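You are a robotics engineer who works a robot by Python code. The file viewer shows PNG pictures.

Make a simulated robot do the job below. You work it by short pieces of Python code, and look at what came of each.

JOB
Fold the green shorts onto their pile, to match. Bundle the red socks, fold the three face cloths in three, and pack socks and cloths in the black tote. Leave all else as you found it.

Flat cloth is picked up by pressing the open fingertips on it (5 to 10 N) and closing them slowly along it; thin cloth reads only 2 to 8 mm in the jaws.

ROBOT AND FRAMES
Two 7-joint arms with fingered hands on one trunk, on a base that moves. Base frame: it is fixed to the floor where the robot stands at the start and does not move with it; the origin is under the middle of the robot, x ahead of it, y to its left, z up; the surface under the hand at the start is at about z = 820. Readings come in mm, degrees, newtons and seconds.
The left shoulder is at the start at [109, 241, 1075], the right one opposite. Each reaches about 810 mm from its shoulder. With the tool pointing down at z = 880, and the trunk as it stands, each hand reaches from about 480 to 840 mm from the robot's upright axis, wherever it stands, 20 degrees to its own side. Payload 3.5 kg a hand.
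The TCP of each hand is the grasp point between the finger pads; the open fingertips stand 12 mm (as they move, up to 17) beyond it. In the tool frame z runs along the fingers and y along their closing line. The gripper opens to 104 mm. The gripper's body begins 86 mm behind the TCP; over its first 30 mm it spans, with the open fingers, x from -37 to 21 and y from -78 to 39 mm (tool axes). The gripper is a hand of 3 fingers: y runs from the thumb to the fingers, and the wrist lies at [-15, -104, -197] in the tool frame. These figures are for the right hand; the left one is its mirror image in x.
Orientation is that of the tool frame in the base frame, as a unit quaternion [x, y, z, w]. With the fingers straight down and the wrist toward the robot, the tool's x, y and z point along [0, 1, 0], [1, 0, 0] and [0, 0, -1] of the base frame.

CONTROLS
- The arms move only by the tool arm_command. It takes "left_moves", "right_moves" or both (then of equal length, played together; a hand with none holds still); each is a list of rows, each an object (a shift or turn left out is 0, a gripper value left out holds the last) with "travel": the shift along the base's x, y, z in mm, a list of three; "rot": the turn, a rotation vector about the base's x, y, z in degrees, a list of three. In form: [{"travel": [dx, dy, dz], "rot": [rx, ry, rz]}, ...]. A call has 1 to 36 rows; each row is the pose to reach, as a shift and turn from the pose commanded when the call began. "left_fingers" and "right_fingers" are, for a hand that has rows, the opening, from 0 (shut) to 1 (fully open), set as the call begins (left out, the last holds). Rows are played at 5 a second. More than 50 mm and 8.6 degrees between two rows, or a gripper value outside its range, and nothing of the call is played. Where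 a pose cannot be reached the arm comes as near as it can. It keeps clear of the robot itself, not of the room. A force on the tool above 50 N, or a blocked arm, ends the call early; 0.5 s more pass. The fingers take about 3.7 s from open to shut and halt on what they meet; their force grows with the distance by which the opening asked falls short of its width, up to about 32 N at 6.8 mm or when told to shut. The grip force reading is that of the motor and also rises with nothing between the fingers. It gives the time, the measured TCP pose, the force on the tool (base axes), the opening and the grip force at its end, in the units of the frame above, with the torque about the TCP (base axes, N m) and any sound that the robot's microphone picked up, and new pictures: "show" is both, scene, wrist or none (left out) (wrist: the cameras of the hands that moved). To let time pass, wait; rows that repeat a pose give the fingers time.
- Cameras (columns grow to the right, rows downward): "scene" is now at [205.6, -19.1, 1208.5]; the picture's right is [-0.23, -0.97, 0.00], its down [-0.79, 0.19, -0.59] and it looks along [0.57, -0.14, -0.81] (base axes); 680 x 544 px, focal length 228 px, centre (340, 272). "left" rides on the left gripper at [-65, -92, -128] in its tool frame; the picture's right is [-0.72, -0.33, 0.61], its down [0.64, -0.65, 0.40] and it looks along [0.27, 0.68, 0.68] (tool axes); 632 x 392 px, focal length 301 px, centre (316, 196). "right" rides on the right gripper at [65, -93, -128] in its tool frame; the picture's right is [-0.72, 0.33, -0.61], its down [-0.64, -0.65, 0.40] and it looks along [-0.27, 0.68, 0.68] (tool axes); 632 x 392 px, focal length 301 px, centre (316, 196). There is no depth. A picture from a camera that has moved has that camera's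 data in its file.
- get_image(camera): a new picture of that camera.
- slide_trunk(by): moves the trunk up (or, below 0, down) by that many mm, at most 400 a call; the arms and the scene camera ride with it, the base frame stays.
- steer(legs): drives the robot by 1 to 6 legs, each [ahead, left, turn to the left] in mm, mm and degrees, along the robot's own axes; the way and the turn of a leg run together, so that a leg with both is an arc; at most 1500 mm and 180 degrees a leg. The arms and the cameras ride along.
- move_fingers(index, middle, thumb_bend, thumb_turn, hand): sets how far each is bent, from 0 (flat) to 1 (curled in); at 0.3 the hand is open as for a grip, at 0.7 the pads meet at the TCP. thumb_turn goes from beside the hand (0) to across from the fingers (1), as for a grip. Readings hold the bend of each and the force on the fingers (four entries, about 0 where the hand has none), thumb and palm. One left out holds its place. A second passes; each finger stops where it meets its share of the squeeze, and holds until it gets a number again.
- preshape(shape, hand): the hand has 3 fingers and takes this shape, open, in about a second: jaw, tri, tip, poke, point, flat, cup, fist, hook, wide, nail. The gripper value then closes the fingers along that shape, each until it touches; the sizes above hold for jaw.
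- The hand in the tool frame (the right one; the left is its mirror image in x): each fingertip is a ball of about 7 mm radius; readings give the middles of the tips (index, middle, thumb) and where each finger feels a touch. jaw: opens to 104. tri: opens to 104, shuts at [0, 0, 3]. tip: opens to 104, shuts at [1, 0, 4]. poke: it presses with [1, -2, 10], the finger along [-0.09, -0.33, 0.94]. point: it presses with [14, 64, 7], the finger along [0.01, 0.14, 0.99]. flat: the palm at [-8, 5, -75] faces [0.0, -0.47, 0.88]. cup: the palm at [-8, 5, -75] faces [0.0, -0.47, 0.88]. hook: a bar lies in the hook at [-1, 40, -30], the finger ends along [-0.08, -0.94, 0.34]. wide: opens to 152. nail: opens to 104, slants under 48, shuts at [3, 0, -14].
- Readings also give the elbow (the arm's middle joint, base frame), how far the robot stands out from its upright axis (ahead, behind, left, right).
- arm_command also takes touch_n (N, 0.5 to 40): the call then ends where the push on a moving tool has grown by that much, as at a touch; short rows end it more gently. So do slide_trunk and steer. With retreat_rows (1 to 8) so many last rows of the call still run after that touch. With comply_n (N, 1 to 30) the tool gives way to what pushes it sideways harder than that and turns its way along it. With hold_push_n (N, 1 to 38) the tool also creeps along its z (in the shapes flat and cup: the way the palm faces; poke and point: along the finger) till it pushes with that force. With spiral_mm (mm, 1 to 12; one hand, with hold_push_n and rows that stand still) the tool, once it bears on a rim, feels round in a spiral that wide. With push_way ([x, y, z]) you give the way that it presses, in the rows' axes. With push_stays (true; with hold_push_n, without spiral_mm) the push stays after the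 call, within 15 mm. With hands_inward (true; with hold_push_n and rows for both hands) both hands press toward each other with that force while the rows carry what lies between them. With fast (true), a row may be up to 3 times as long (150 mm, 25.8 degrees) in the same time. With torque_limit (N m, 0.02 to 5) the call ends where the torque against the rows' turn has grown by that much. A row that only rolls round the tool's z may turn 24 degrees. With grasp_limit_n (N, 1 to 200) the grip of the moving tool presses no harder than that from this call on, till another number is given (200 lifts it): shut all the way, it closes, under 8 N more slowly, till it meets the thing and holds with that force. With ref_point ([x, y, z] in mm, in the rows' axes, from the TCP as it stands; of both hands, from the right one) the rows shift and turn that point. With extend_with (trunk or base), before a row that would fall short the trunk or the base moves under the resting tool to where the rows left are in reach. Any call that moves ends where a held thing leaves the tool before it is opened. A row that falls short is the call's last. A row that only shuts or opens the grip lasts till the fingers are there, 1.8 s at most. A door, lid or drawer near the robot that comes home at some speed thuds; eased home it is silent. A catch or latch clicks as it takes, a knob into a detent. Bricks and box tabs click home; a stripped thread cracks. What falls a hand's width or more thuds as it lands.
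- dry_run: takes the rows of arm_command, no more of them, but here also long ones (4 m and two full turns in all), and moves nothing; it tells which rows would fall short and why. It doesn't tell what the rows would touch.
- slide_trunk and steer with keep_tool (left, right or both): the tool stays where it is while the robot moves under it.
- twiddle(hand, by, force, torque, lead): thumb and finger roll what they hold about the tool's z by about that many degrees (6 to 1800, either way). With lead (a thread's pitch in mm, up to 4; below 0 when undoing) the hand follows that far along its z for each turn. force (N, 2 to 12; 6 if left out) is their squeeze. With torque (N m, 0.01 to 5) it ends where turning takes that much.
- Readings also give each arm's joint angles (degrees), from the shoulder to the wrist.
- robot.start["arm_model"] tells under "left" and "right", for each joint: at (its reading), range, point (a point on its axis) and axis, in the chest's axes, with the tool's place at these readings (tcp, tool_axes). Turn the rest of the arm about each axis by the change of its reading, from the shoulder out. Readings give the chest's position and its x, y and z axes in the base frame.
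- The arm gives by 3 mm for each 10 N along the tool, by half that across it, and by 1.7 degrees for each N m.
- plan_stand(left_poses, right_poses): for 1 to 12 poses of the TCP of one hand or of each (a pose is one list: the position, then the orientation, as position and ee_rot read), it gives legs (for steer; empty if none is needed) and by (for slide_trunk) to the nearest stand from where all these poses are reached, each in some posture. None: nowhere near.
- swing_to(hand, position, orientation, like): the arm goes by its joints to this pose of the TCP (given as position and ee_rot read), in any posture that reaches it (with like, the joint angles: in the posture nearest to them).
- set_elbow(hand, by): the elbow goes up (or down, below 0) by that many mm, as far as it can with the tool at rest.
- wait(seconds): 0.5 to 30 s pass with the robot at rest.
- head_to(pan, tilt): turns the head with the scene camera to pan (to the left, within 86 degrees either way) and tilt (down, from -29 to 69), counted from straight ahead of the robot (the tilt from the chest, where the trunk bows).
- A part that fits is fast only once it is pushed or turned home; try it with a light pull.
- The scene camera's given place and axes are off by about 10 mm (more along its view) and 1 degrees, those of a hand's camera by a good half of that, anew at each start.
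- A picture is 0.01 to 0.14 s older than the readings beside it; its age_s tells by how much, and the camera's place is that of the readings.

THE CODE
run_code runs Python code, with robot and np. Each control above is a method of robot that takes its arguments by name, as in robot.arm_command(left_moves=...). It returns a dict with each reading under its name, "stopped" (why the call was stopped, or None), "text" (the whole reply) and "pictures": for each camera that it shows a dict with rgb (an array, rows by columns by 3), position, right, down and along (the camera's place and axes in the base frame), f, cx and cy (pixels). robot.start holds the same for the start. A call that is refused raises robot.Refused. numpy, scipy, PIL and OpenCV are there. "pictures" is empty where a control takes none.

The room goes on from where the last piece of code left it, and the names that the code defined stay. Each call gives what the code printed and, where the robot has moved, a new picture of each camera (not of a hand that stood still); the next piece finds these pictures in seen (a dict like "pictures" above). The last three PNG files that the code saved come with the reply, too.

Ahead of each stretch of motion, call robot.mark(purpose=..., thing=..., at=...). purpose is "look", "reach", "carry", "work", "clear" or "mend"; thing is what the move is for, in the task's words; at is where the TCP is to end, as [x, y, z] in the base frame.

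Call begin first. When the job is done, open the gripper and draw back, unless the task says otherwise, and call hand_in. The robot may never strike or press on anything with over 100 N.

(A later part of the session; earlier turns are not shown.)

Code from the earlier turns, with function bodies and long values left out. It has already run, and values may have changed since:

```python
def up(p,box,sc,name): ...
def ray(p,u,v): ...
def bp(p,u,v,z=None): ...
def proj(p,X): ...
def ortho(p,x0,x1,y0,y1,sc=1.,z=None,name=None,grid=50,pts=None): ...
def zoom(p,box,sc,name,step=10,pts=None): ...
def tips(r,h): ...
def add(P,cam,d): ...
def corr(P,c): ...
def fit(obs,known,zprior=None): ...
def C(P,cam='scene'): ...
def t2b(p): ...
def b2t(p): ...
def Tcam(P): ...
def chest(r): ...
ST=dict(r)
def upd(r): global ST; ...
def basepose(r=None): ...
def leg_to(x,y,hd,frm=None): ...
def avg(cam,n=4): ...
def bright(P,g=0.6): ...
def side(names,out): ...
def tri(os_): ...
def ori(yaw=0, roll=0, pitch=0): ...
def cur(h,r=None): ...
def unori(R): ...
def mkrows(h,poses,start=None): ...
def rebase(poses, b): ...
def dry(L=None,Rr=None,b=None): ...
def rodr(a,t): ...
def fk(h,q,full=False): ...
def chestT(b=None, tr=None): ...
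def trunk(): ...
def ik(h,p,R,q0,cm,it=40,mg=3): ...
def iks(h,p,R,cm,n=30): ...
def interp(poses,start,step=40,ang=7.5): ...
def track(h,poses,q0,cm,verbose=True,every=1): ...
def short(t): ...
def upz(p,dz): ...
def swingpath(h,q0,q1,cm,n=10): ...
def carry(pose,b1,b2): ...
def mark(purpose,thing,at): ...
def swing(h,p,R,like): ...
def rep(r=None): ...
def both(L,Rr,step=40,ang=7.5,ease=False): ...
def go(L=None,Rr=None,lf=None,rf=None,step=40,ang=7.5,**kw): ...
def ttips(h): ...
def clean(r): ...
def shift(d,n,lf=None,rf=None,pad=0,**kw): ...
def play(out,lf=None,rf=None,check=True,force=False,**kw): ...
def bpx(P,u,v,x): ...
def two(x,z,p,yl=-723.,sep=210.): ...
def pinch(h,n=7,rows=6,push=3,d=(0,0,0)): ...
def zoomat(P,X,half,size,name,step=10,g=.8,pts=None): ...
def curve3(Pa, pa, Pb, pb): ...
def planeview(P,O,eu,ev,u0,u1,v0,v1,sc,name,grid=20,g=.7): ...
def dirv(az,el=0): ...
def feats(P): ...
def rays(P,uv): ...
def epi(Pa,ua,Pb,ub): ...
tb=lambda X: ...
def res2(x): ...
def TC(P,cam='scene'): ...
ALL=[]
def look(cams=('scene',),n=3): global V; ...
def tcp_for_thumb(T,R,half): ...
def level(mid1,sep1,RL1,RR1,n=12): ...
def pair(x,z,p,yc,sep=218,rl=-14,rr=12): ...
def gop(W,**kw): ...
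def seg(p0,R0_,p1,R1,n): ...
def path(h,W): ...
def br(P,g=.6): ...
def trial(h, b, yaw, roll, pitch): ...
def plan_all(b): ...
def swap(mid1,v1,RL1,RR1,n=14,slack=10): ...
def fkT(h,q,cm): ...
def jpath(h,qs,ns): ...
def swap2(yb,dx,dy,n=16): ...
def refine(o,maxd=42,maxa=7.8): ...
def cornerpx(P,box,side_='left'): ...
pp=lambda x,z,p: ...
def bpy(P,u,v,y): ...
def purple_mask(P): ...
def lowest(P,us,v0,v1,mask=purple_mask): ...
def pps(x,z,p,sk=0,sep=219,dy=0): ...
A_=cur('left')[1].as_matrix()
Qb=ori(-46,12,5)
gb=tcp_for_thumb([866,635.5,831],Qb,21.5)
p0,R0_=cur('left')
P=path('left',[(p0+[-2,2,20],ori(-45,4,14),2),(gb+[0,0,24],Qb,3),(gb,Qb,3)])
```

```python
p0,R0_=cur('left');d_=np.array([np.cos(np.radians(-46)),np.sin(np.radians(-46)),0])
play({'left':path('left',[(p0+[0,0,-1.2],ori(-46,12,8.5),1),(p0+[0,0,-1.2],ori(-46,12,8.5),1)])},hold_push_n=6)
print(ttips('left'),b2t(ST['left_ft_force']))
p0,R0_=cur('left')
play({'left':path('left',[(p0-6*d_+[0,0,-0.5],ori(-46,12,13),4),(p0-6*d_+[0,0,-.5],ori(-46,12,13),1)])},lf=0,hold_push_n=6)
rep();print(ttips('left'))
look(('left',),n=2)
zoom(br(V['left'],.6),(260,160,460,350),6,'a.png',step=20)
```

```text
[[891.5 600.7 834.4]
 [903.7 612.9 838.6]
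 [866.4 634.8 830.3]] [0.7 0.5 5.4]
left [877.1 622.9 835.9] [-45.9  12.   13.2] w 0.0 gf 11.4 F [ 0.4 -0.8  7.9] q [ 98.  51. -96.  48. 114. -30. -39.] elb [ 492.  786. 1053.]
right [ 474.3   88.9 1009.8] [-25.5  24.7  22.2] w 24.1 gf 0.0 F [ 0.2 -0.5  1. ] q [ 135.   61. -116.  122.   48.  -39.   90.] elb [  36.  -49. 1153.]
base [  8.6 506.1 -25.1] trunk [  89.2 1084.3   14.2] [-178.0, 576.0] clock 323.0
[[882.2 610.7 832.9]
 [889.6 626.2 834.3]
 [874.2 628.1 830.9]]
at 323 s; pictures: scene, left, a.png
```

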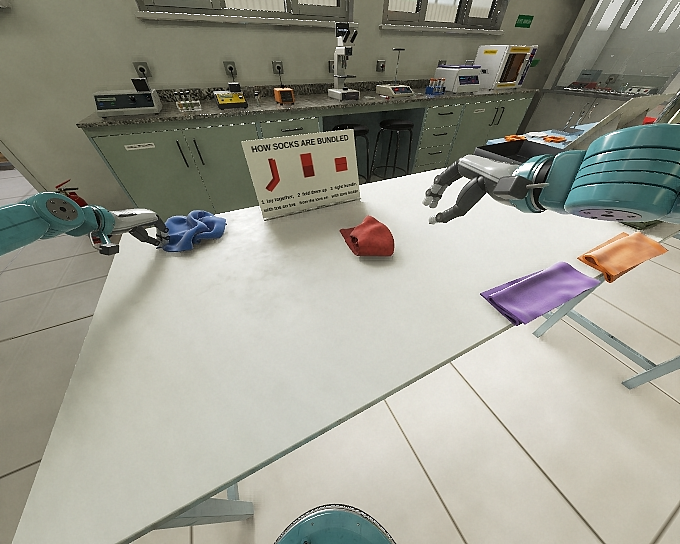

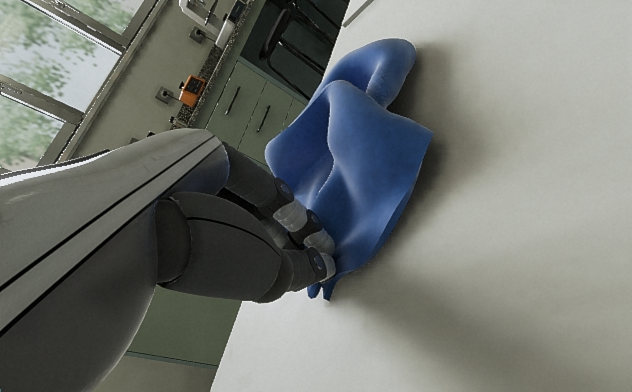

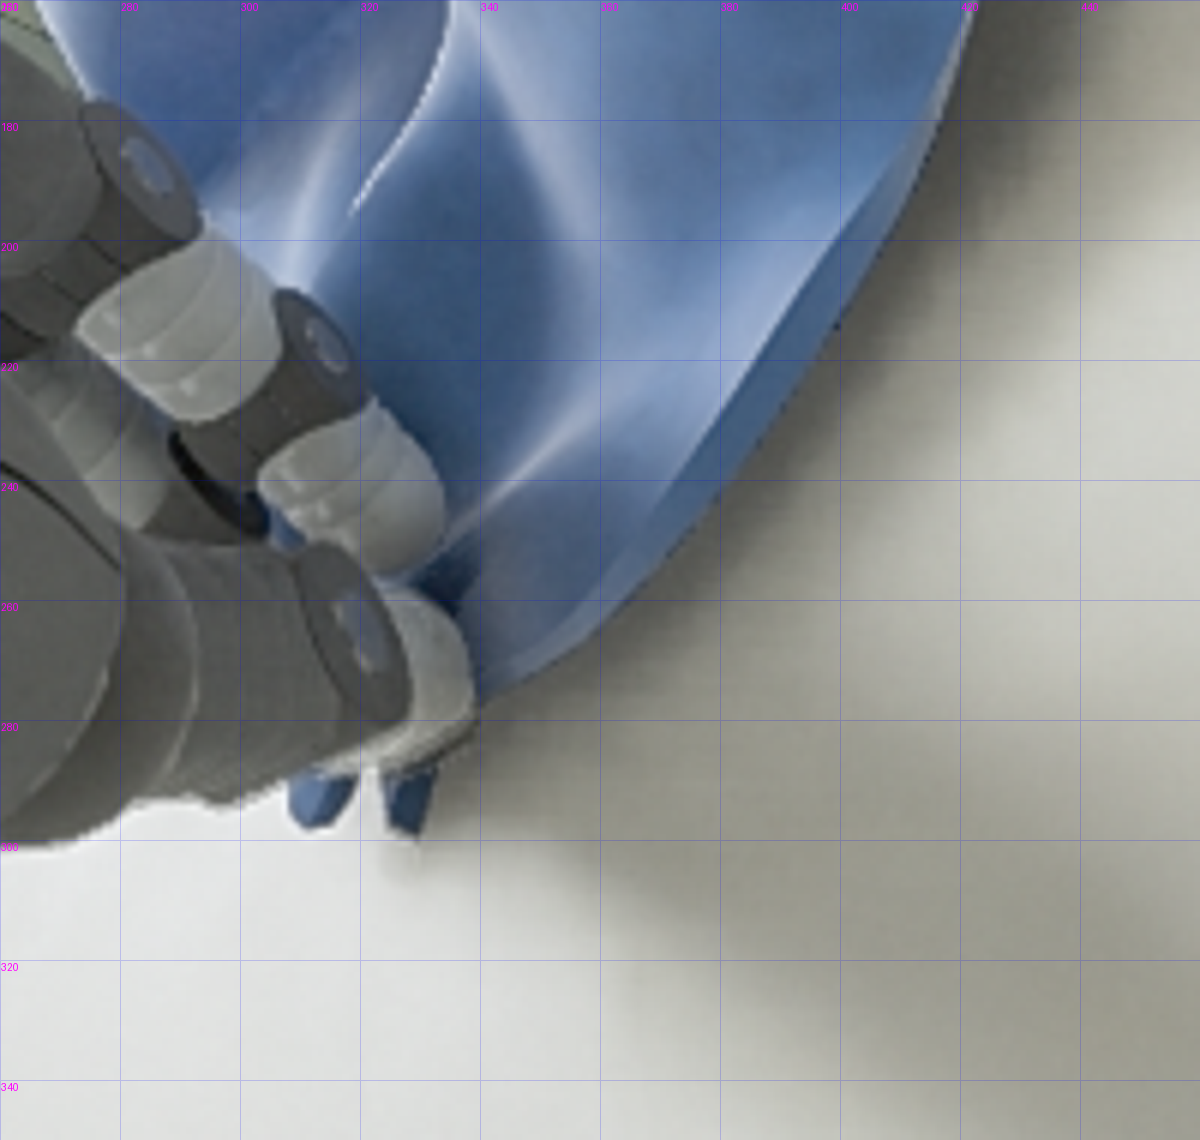

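```python
p0,R0_=cur('left');bb=basepose()
top=carry((np.array([570,30,1250.]),ori(0,0,50)),(0,0,0),bb)
mark('carry','blue face cloth',top[0])
play({'left':path('left',[(p0+[-2,0,10],R0_,2),(p0+[-15,-8,60],ori(-43,9,17),3)])})
print(ST['left_gripper_force'],ST['left_width'],ttips('left'))
look(('left',),n=1)
zoom(br(V['left'],.6),(260,160,460,350),6,'a.png',step=20)
```

```text
2.9 0.0 [[862.  606.7 888.3]
 [870.2 623.7 890.4]
 [866.1 610.2 895.1]]
at 325 s; pictures: scene, left, a.png
```

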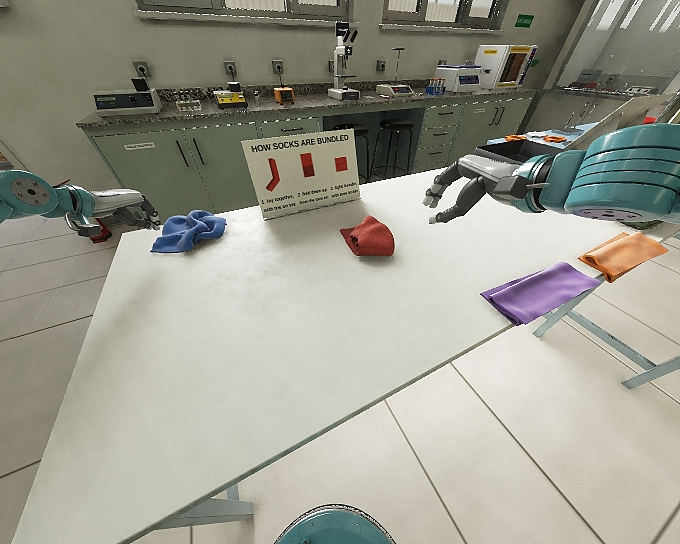

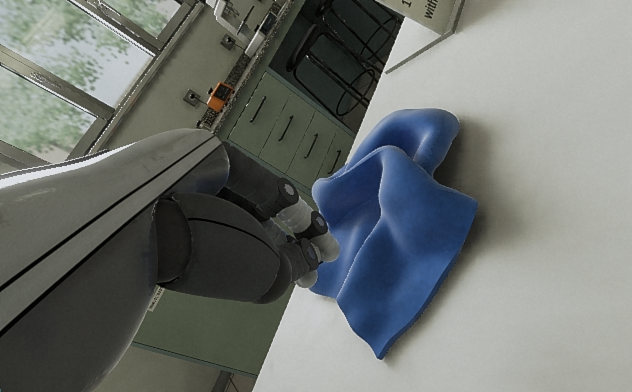

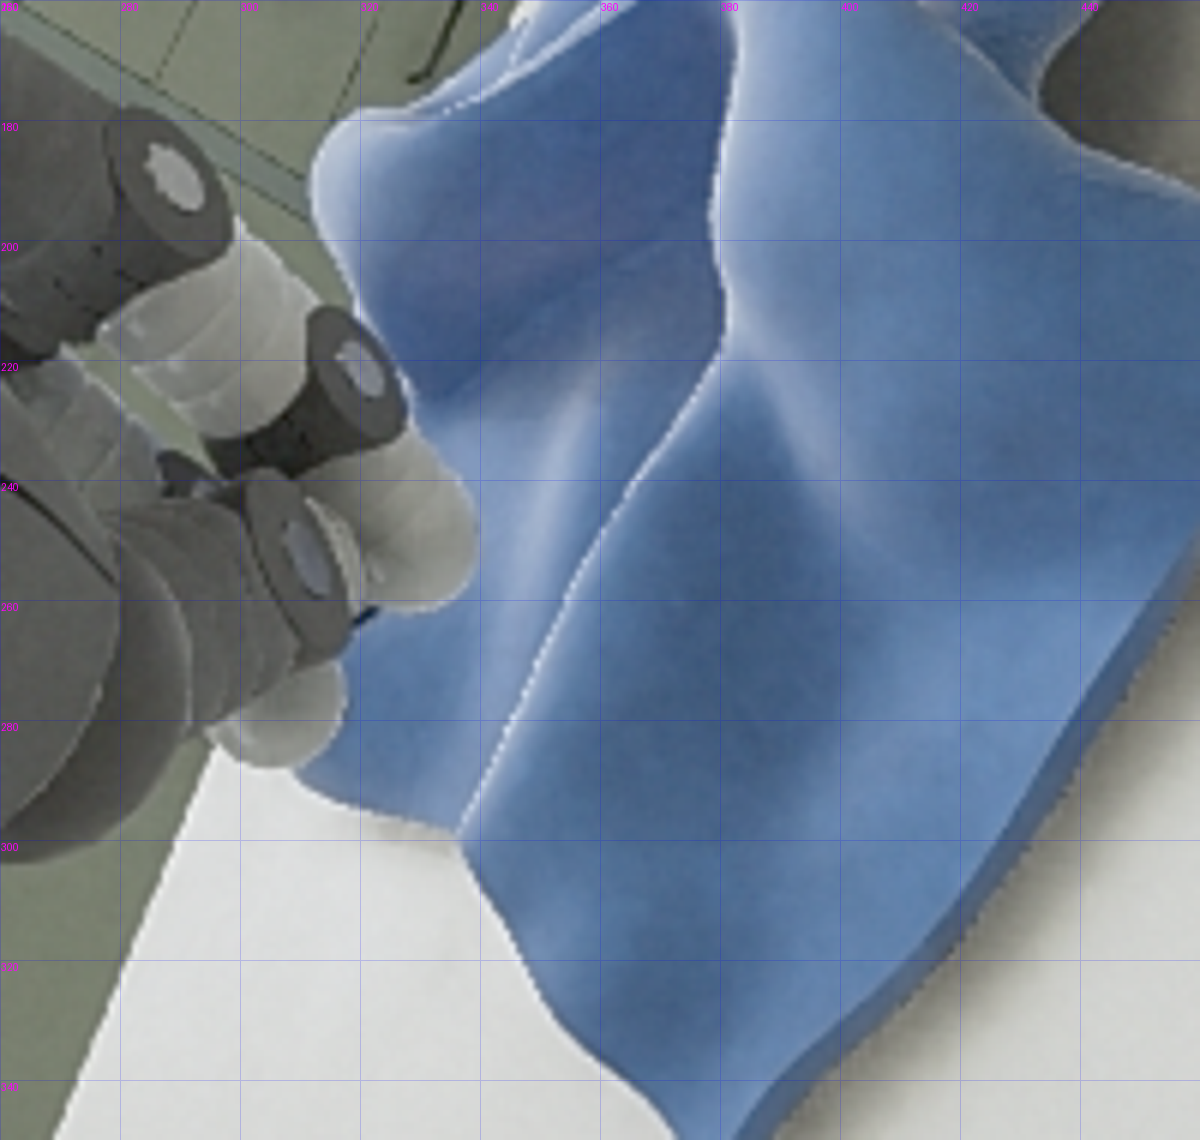

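```python
look(('scene','left'),n=4)
S,Lc=V['scene'],V['left']
zoom(br(Lc,.6),(290,90,500,370),4,'a.png',step=20)
zoom(br(S,.6),(140,195,240,265),11,'b.png',step=10)
ortho(br(Lc,.6),780,1020,460,700,4,z=827,name='o.png',grid=20)
print(tri([(Lc,(380,360)),(S,(150,251.5))]))
```

```text
(array([858.5, 651. , 828.8]), [3.308558508668677, 0.684299989190304])
at 325 s; pictures: a.png, b.png, o.png
```

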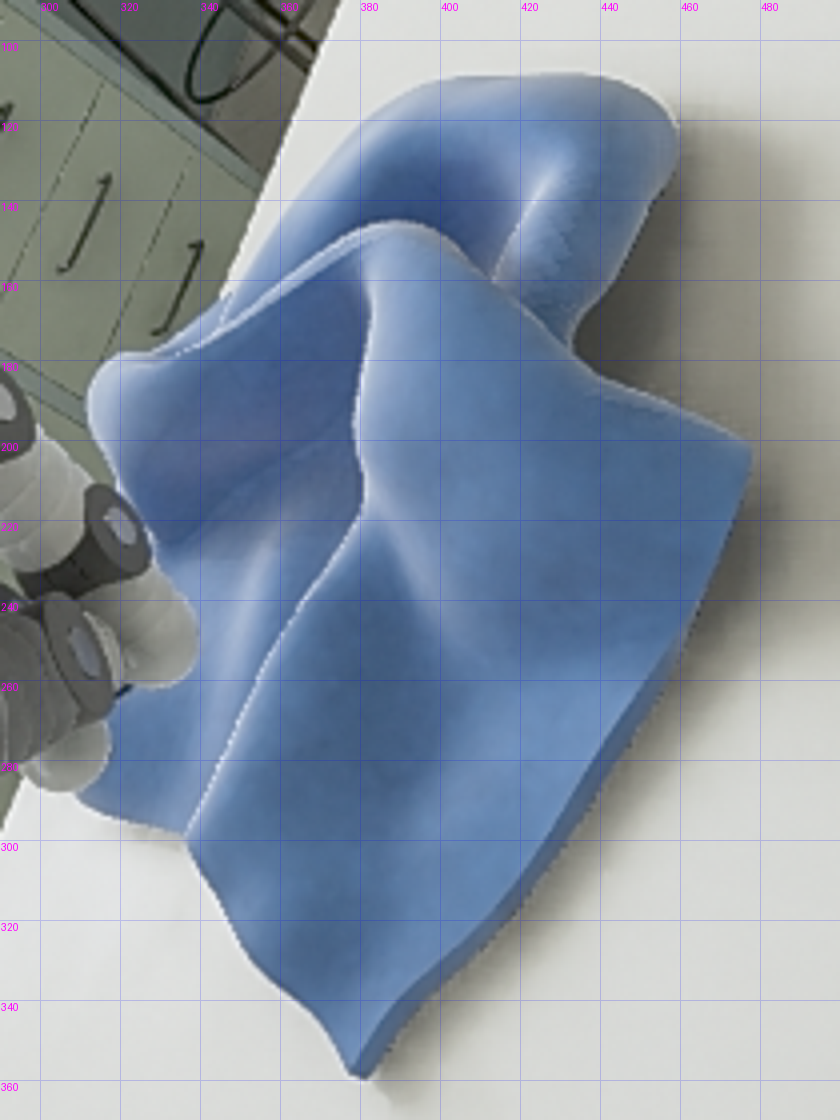

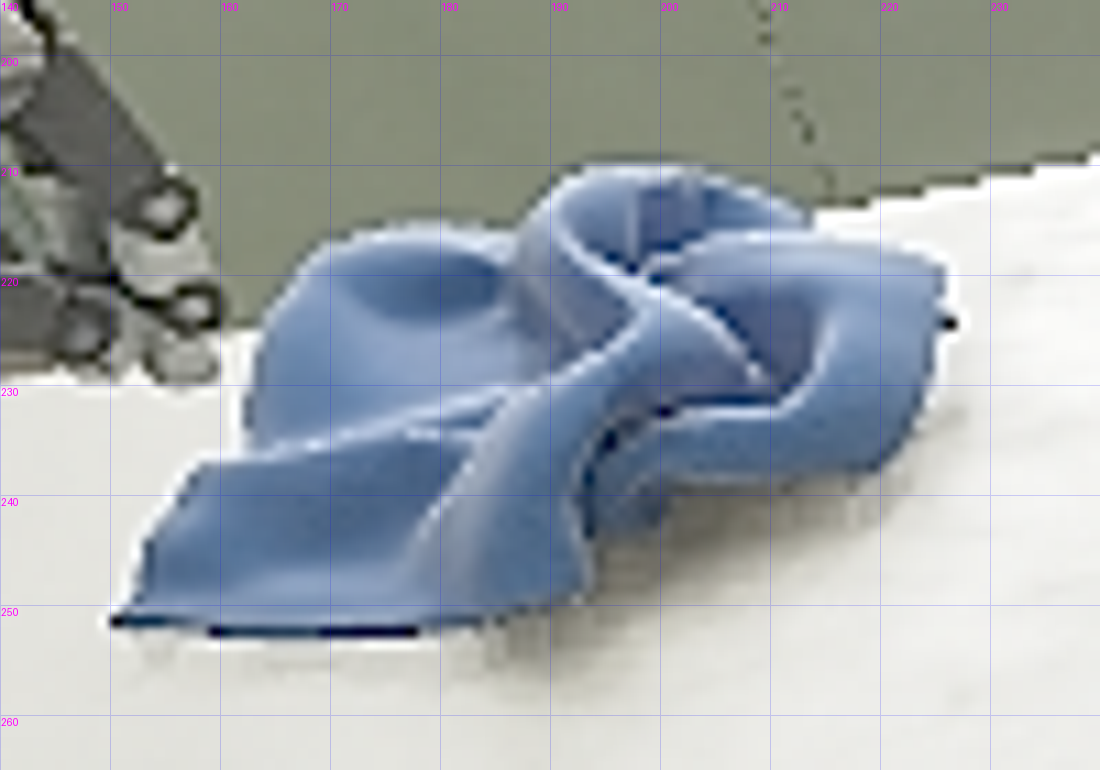

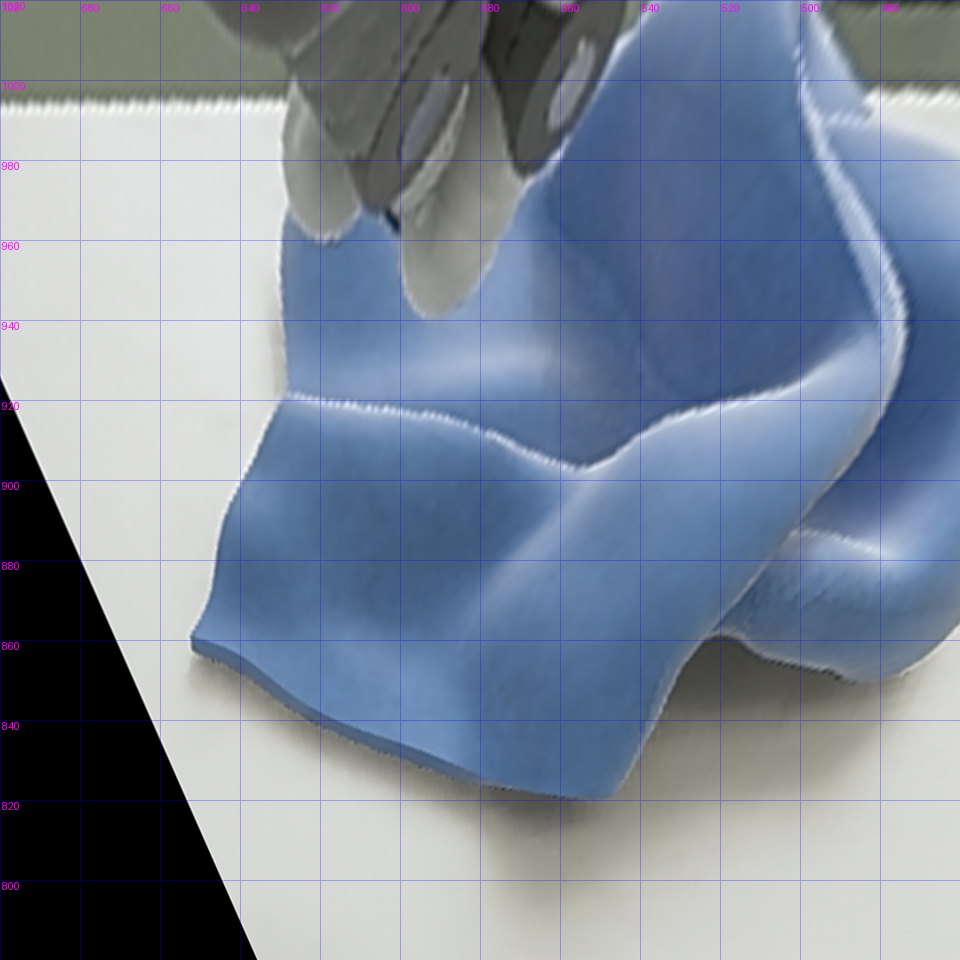

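```python
print('left table edge',bp(S,52,412,821.5),bp(S,100,291,821.5),bp(S,121,236,821.5))
def tcp_for_fingers(F,R,half=23.1):
    A=R.as_matrix();return np.array(F,float)-half*A[:,1]-4*A[:,2]-2.5*A[:,0]   # left hand: middle between the two fingertips
Q0=ori(-38,0,7);F0=np.array([875.5,625.5,832.6])
def dragplan(ye):
    W=[(F0,-38,7),([835,ye-30,832.6],-47,8),([826,ye-17,832.6],-49,22),([820,ye-6,832.6],-50,41)];ns=[5,2,3];out=[]
    for (a,ya,pa),(b,yb,pb),n in zip(W[:-1],W[1:],ns):
        for j in range(1,n+1):
            t=j/n;R=ori(ya+(yb-ya)*t,0,pa+(pb-pa)*t);out.append((tcp_for_fingers(np.array(a)+(np.array(b)-np.array(a))*t,R),R))
    return out
g0=tcp_for_fingers(F0,Q0)
P0=path('left',[(g0+[0,0,22],Q0,4),(g0,Q0,3)]);P1=dragplan(732)
track('left',P0+P1,ST['left_joint angles'],chestT(),every=2)
for p,R in P1: A=R.as_matrix();print('thumb',np.round(p-23.6*A[:,1]+3.4*A[:,2]),'knuckle',np.round(p-55*A[:,1]-50*A[:,2]),'cam',np.round(p+A@[-65,-92,-128]))
print(short(dry(P0+P1)))
```

```text
left table edge [488.6 745.1 821.5] [755.2 741.3 821.5] [994.9 740.1 821.5]
l 0 [860.6 621.5 882.3] [-41.8   6.6  14.5] [104.7  56.7 -98.3  58.  107.5 -32.6 -24.8] err 0 0 elb [ 482.   812.5 1076.8]
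l 2 [857.2 632.5 864.6] [-39.2   2.1   9.6] [103.   53.7 -97.   50.1 112.4 -39.3 -27.7] err 0 0 elb [ 488.5  798.2 1071.6]
l 4 [855.5 637.9 848.4] [-38.   0.   7.] [101.1  51.5 -96.1  44.7 115.2 -42.2 -30. ] err 0 0 elb [ 492.6  787.4 1064.8]
l 6 [855.5 637.9 833.8] [-38.   0.   7.] [ 99.1  50.9 -95.5  43.8 116.2 -41.  -31.5] err 0 0 elb [ 493.   785.  1057.6]
l 8 [840.1 669.8 833.6] [-41.6   0.    7.4] [ 97.5  56.7 -92.7  47.4 119.5 -43.2 -39.2] err 0 0 elb [ 480.7  813.1 1055.9]
l 10 [824.8 701.6 833.4] [-45.2  -0.    7.8] [ 95.6  61.4 -89.8  48.8 123.6 -46.5 -47.8] err 0 0 elb [ 468.4  835.2 1053.9]
l 12 [813.  724.2 830.5] [-48.  -0.  15.] [ 88.   67.6 -83.2  52.4 134.8 -44.3 -61.4] err 0 0 elb [ 447.4  863.7 1043.2]
l 14 [807.6 733.9 825.2] [-49.3   0.   28.3] [ 72.4  70.8 -70.8  52.7 158.2 -42.2 -85.1] err 0 0 elb [ 427.7  881.5 1021.5]
l 16 [805.2 739.8 820.5] [-50.   0.  41.] [ 49.6  64.8 -38.3  46.7 160.9 -49.8 -98.1] err 0 0 elb [415.1 875.9 974.6]
thumb [830. 669. 827.] knuckle [801. 693. 876.] cam [724. 673. 949.]
thumb [823. 685. 827.] knuckle [795. 710. 876.] cam [716. 693. 949.]
thumb [816. 701. 827.] knuckle [788. 728. 876.] cam [709. 713. 948.]
thumb [809. 718. 827.] knuckle [782. 745. 876.] cam [702. 733. 948.]
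thumb [802. 734. 827.] knuckle [775. 762. 875.] cam [695. 753. 947.]
thumb [798. 740. 821.] knuckle [769. 773. 865.] cam [683. 771. 930.]
thumb [796. 746. 816.] knuckle [763. 783. 853.] cam [673. 789. 912.]
thumb [795. 748. 811.] knuckle [761. 789. 843.] cam [666. 799. 894.]
thumb [795. 750. 807.] knuckle [759. 793. 833.] cam [661. 808. 876.]
thumb [795. 752. 802.] knuckle [757. 797. 822.] cam [657. 815. 857.]
every row is in reach
at 325 s; pictures: scene
```

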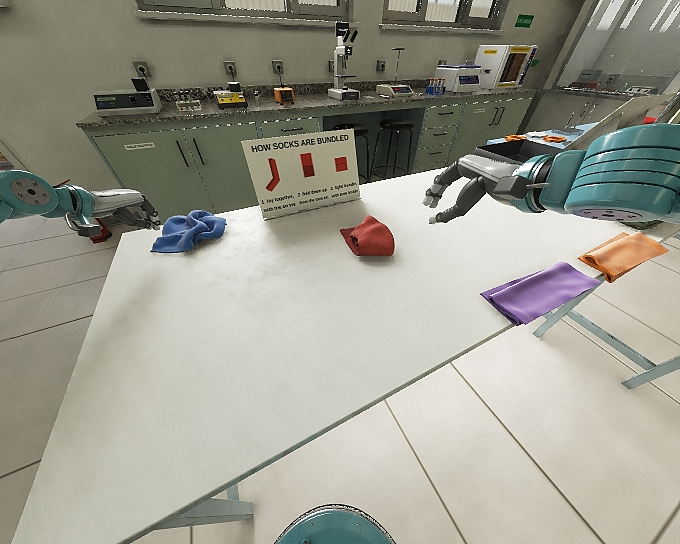

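```python
ortho(S,600,1020,560,820,2.4,z=821.5,name='o.png',grid=20)
Lh=[v['left'] for t,v in ALL if 234<t<236 and 'left' in v][-1]
ortho(br(Lh,.6),500,1020,560,820,2,z=821.5,name='o2.png',grid=20)
side(['o.png','o2.png'],'a.png')
```

```text
at 325 s; pictures: a.png
```

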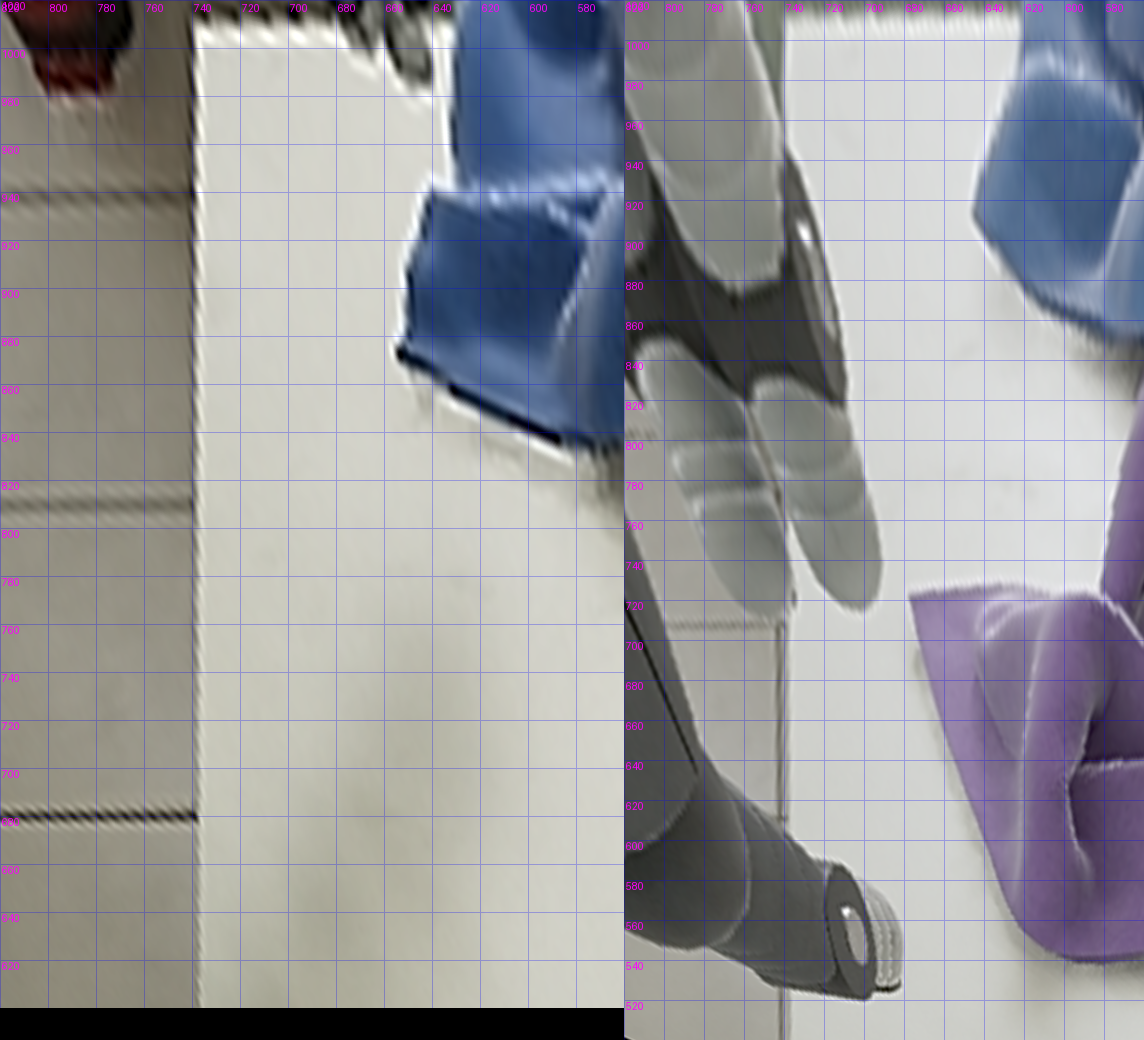

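```python
Q0=ori(-38,0,2.5);g0=tcp_for_fingers(F0,Q0)
mark('mend','blue face cloth',g0)
play({'left':path('left',[(g0+[0,0,22],Q0,4),(g0,Q0,3)])},lf=.30)
print(ttips('left'),b2t(ST['left_ft_force']))
fz=b2t(ST['left_ft_force'])[2]
if 2.5<fz<12:
    p0,R0_=cur('left');Q1=ori(-47,0,3);g1=tcp_for_fingers([834,707,0],Q1);g1[2]=p0[2]-0.2
    mark('work','blue face cloth',g1)
    play({'left':path('left',[(g1,Q1,6)])})
    print(ttips('left'),b2t(ST['left_ft_force']))
look(('scene','left'),n=2)
zoom(br(V['left'],.6),(240,120,480,380),4.2,'a.png',step=20)
ortho(br(V['left'],.6),740,920,620,800,5,z=824,name='o.png',grid=20)
```

```text
[[870.  618.7 832.3]
 [879.9 632.4 832.7]
 [836.2 653.4 832.4]] [-0.3 -0.1  1. ]
at 327 s; pictures: scene, left, a.png, o.png
```

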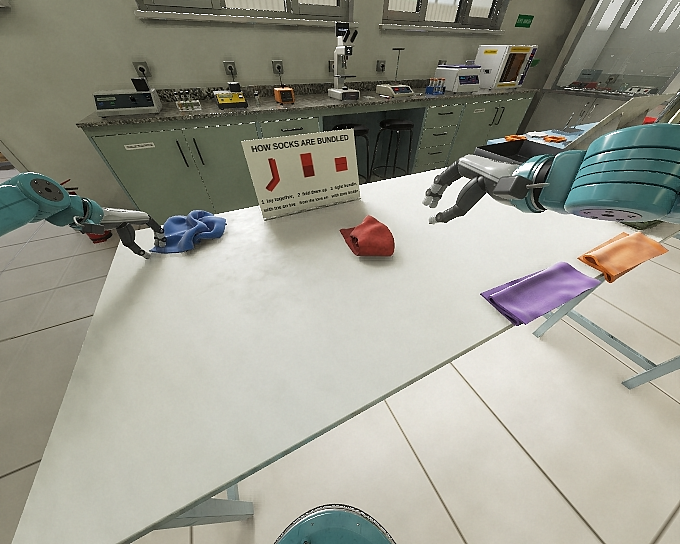

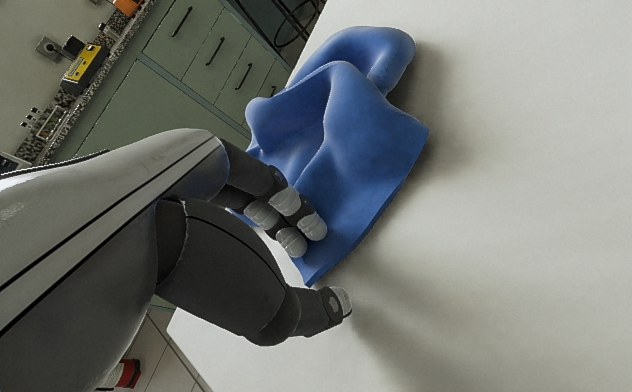

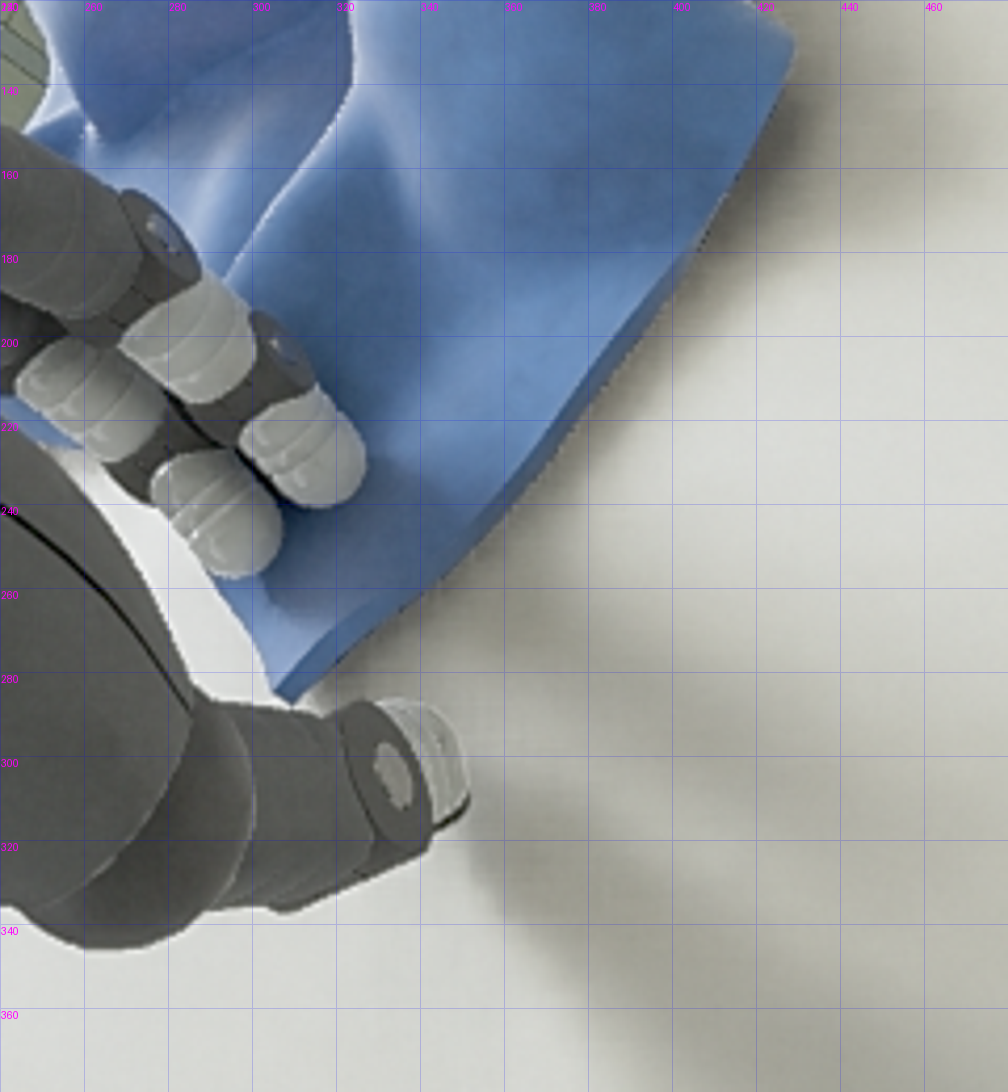

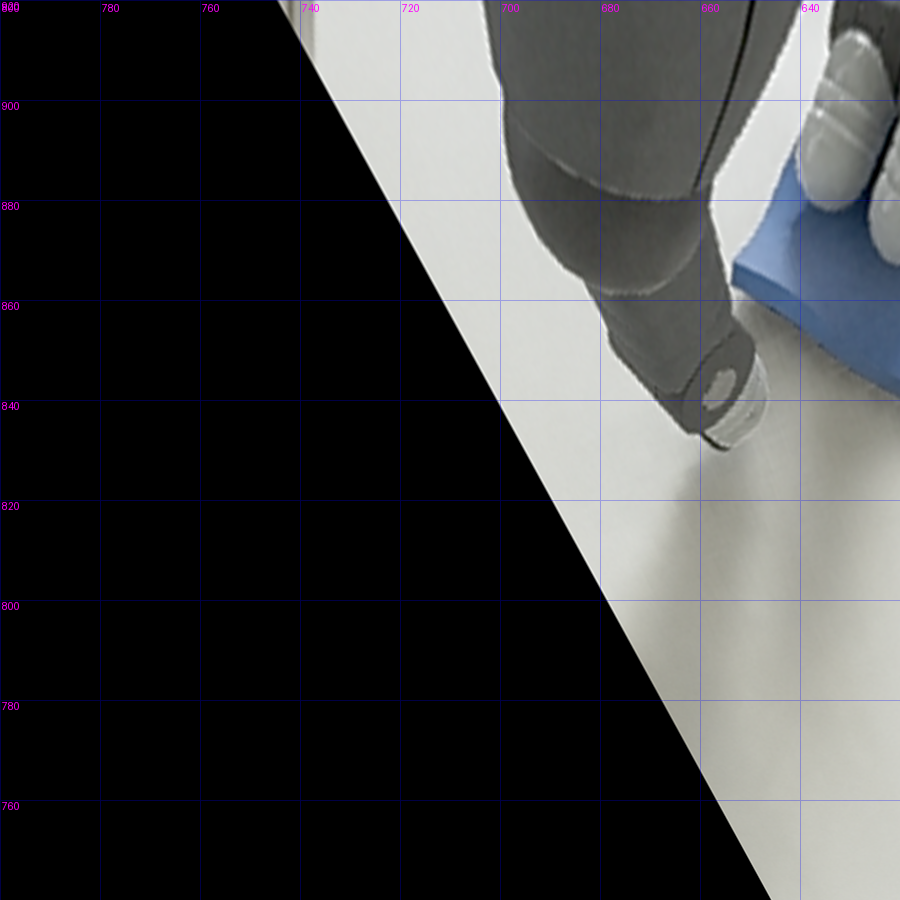

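```python
p0,R0_=cur('left');Qa=ori(-38,0,0.5);Q1=ori(-47,0,0.5)
ga=tcp_for_fingers([875,625.5,830.4],Qa);g1=tcp_for_fingers([834,706,830.4],Q1)
mark('work','blue face cloth',g1)
play({'left':path('left',[(ga,Qa,1),(ga,Qa,1),(g1,Q1,7)])},hold_push_n=4.5)
print(ttips('left'),b2t(ST['left_ft_force']));rep()
look(('scene','left'),n=2)
zoom(br(V['left'],.6),(240,120,480,380),4.2,'a.png',step=20)
ortho(br(V['left'],.6),740,920,620,800,5,z=823,name='o.png',grid=20)
```

```text
[[829.9 698.5 830. ]
 [841.8 710.6 830.5]
 [801.6 737.8 831.3]] [ 0.9 -2.   5.3]
left [817.9 719.8 834.3] [-46.8   0.1   0.8] w 30.2 gf 0.1 F [ 0.9 -2.   5.3] q [ 97.  58. -88.  42. 118. -56. -48.] elb [ 477.  820. 1057.]
right [ 474.6   88.5 1009.6] [-25.5  24.8  22.3] w 24.1 gf 0.0 F [ 0.2 -0.7  0.3] q [ 135.   61. -116.  122.   48.  -39.   90.] elb [  36.  -49. 1153.]
base [  8.6 506.1 -25.1] trunk [  89.5 1084.2   14.2] [-178.0, 576.0] clock 329.1
at 329 s; pictures: scene, left, a.png, o.png
```

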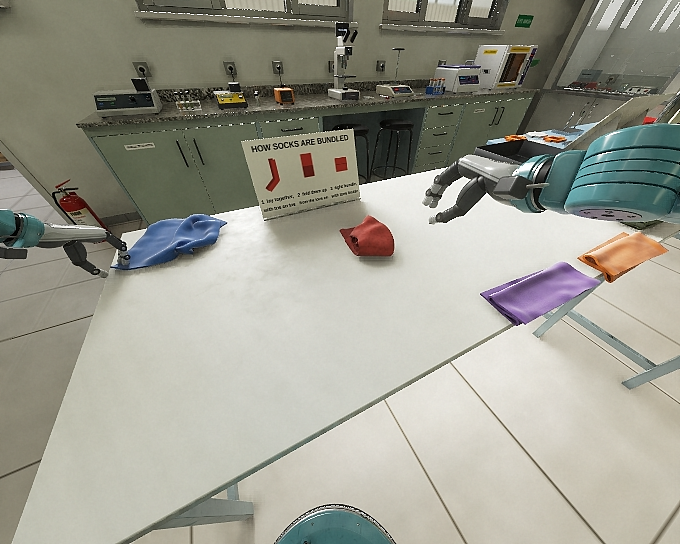

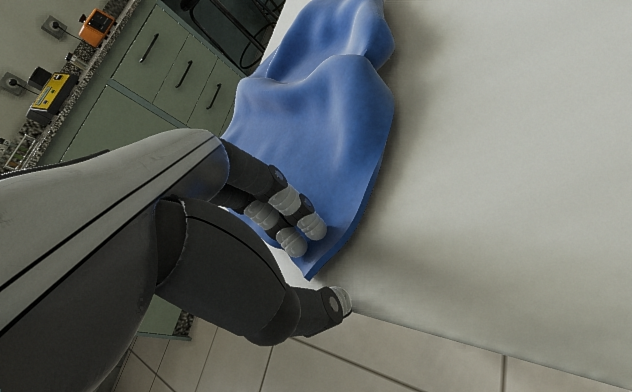

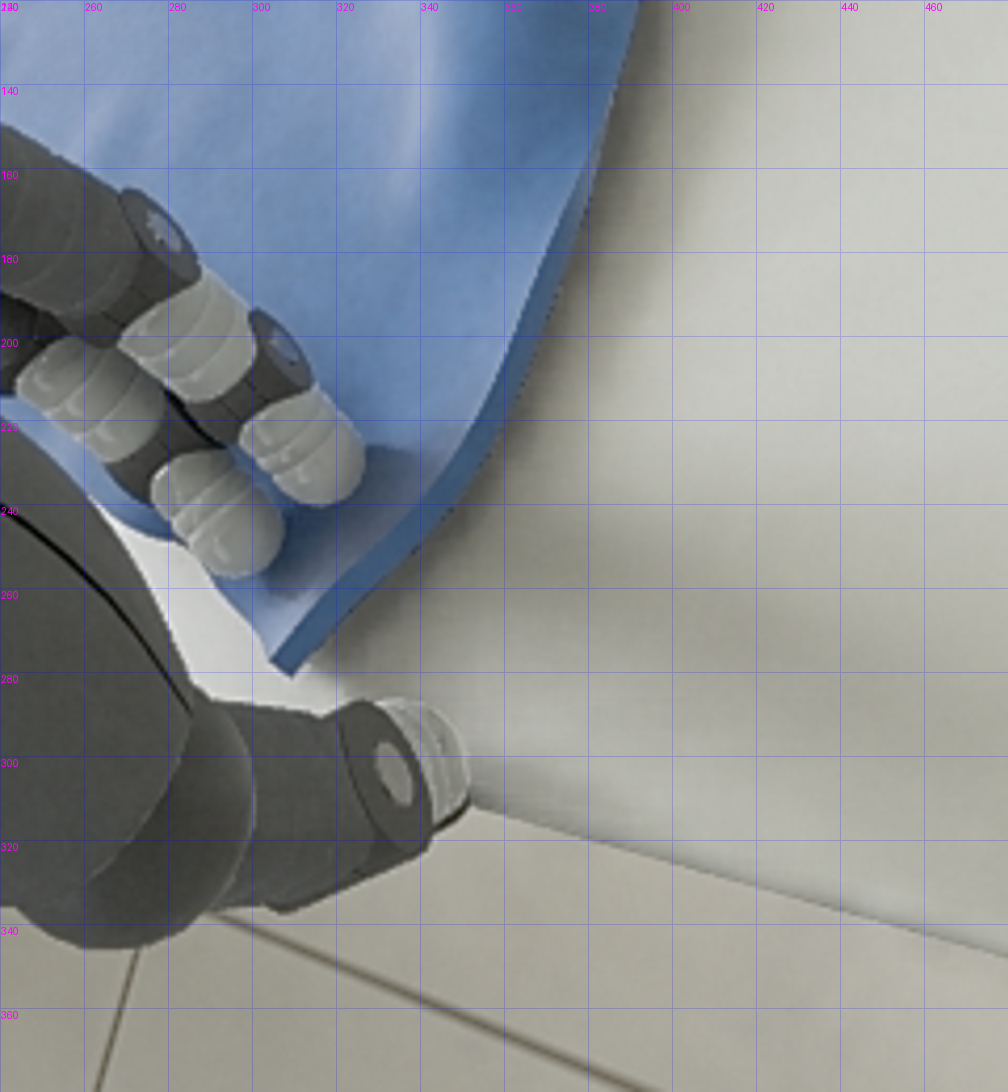

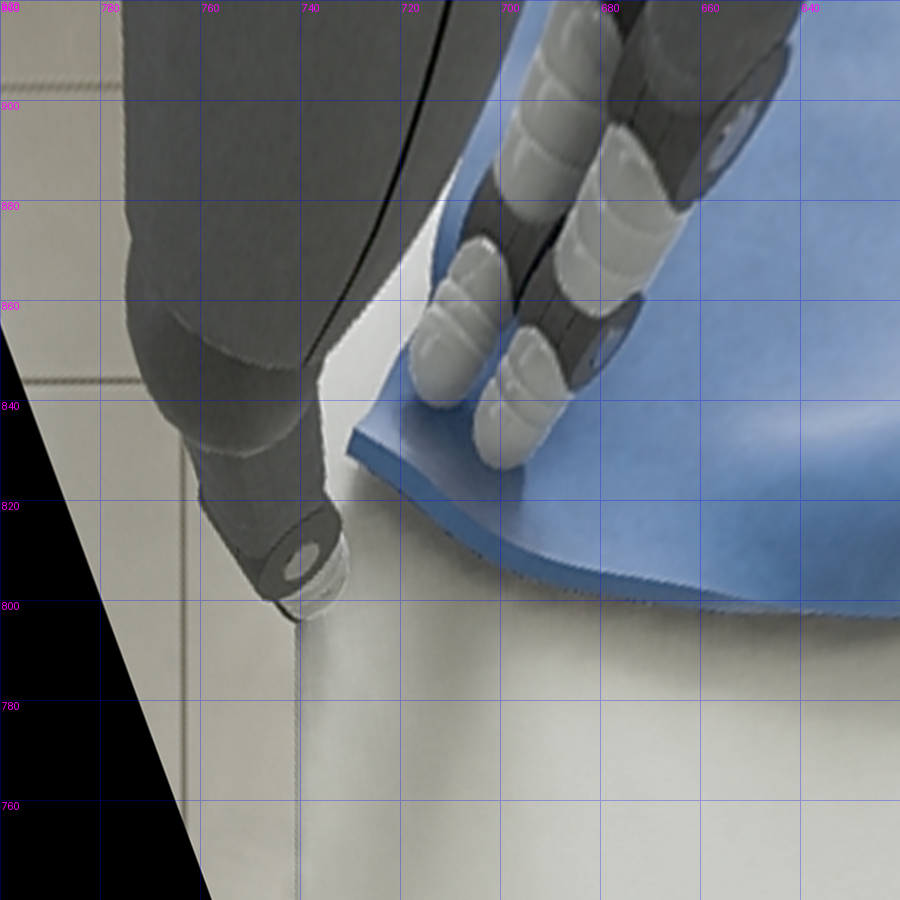

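```python
W=[([835.5,704.5,829.2],-47,0.8),([831,716,829.2],-48,3),([826,725,829.2],-49,15),([822,732,829.2],-50,30)];ns=[2,2,2];P=[]
for (a,ya,pa),(b_,yb,pb),n in zip(W[:-1],W[1:],ns):
    for j in range(1,n+1):
        t=j/n;R=ori(ya+(yb-ya)*t,0,pa+(pb-pa)*t);P.append((tcp_for_fingers(np.array(a)+(np.array(b_)-np.array(a))*t,R),R))
print([np.round(p,1) for p,R in P],cur('left')[0])
```

```text
[array([815.7, 725.7, 832.4]), array([813.6, 731.6, 832. ]), array([811.1, 736.4, 829.5]), array([808.8, 741. , 827.1]), array([807.2, 744.3, 824.1]), array([805.9, 747.2, 821.1])] [817.9 719.8 834.3]
at 329 s; pictures: none, as the robot has not moved
```

```python
W=[([835.5,704.5,830.2],-47,0.8),([831,717,830.2],-48,2.5),([826,726,830.3],-49,15),([822,733,830.5],-50,30)];ns=[2,2,2];P=[]
for (a,ya,pa),(b_,yb,pb),n in zip(W[:-1],W[1:],ns):
    for j in range(1,n+1):
        t=j/n;R=ori(ya+(yb-ya)*t,0,pa+(pb-pa)*t);P.append((tcp_for_fingers(np.array(a)+(np.array(b_)-np.array(a))*t,R),R))
mark('work','blue face cloth',P[-1][0])
play({'left':P})
print(ttips('left'),b2t(ST['left_ft_force']));rep()
look(('scene','left'),n=2)
zoom(br(V['left'],.6),(240,140,480,380),4.2,'a.png',step=20)
```

```text
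[[815.1 729.9 831.2]
 [828.  739.4 829.9]
 [792.9 764.5 807.6]] [ 0.6 -0.9  3.7]
left [805.3 749.1 822. ] [-49.8   0.1  30. ] w 31.7 gf 0.1 F [ 0.6 -0.9  3.7] q [ 66.  70. -63.  49. 158. -46. -88.] elb [ 425.  881. 1012.]
right [ 474.6   88.7 1009.7] [-25.5  24.7  22.2] w 24.1 gf 0.0 F [-0.1 -0.6  0.9] q [ 135.   61. -116.  122.   48.  -39.   90.] elb [  36.  -49. 1153.]
base [  8.6 506.1 -25.1] trunk [  89.6 1084.2   14.2] [-178.0, 576.0] clock 331.1
at 331 s; pictures: scene, left, a.png
```

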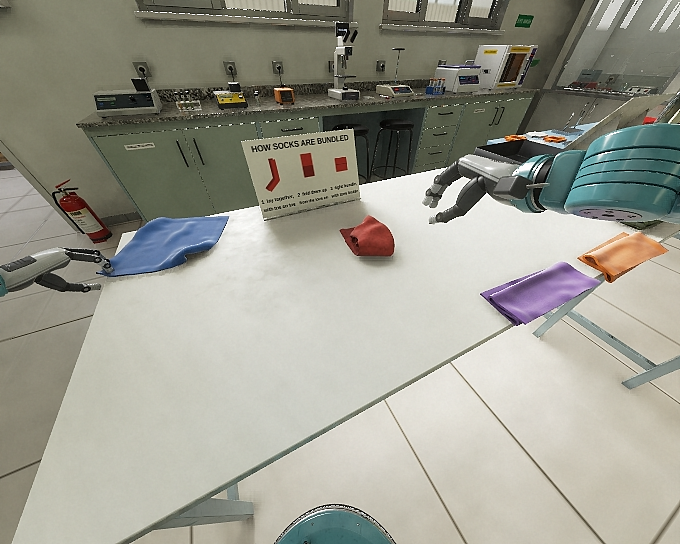

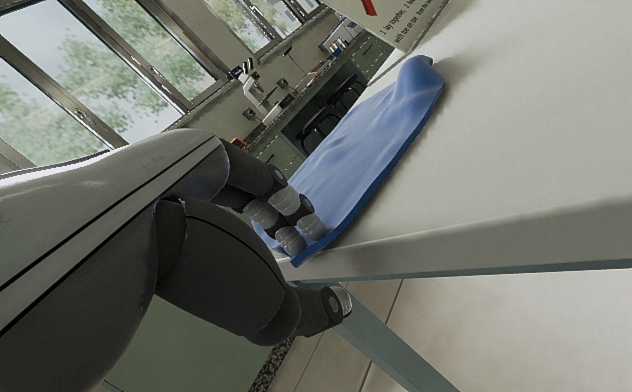

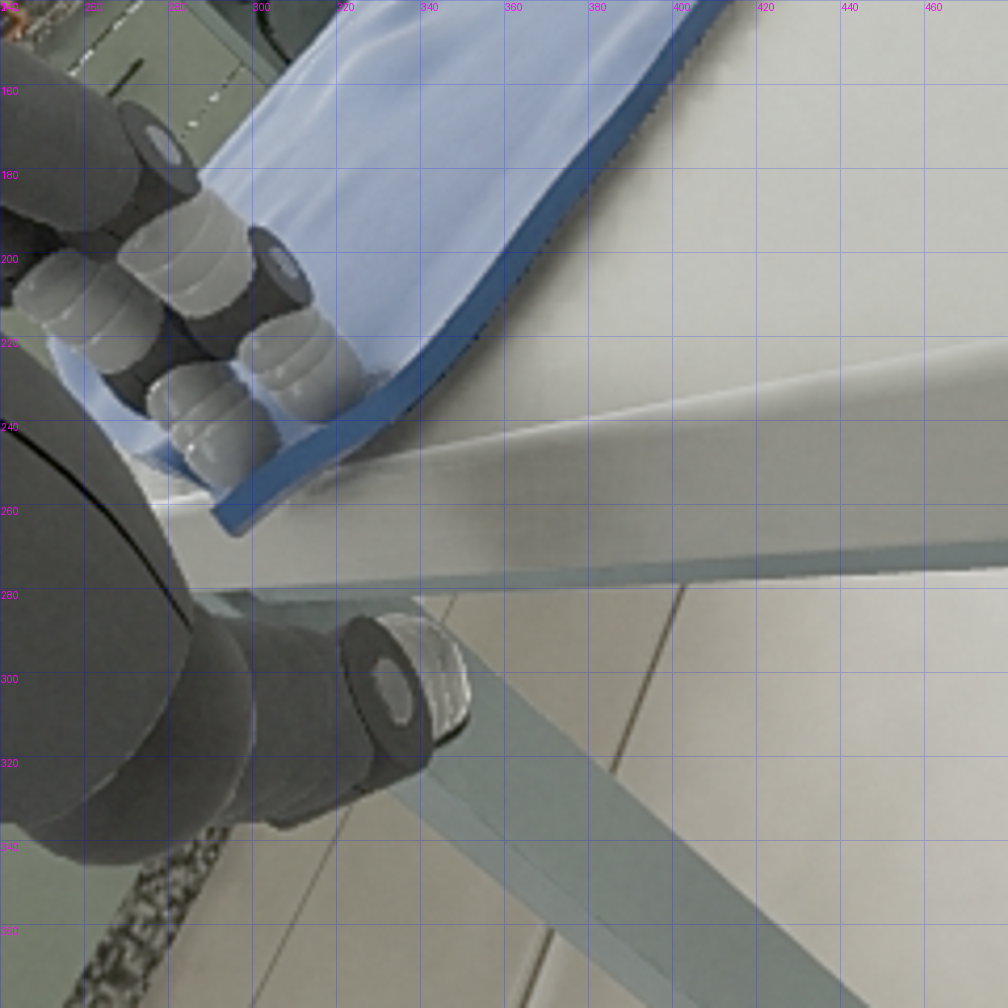

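```python
S,Lc=V['scene'],V['left']
zoom(br(S,.7),(80,205,240,300),7,'a.png',step=10)
print(Lc['position'])
for z in (824,828,831):
    print(z,[np.round(bp(Lc,*uv,z)) for uv in [(294,264),(320,245),(340,229),(362,202),(405,150)]])
print('table edge',[np.round(bp(Lc,*uv,821.5)) for uv in [(330,249),(400,235),(470,222)]])
print(tri([(Lc,(294,264)),(S,(97,273.5))]))
```

```text
[659.4 816.4 889. ]
824 [array([828., 751., 824.]), array([809., 739., 824.]), array([796., 729., 824.]), array([789., 709., 824.]), array([773., 668., 824.])]
828 [array([817., 755., 828.]), array([800., 743., 828.]), array([788., 734., 828.]), array([781., 716., 828.]), array([766., 677., 828.])]
831 [array([809., 758., 831.]), array([793., 747., 831.]), array([782., 738., 831.]), array([775., 721., 831.]), array([761., 684., 831.])]
table edge [array([800., 741., 822.]), array([748., 741., 822.]), array([716., 741., 822.])]
(array([816.4, 755.3, 828.8]), [0.7915150910254806, 0.2199026471166918])
at 331 s; pictures: a.png
```

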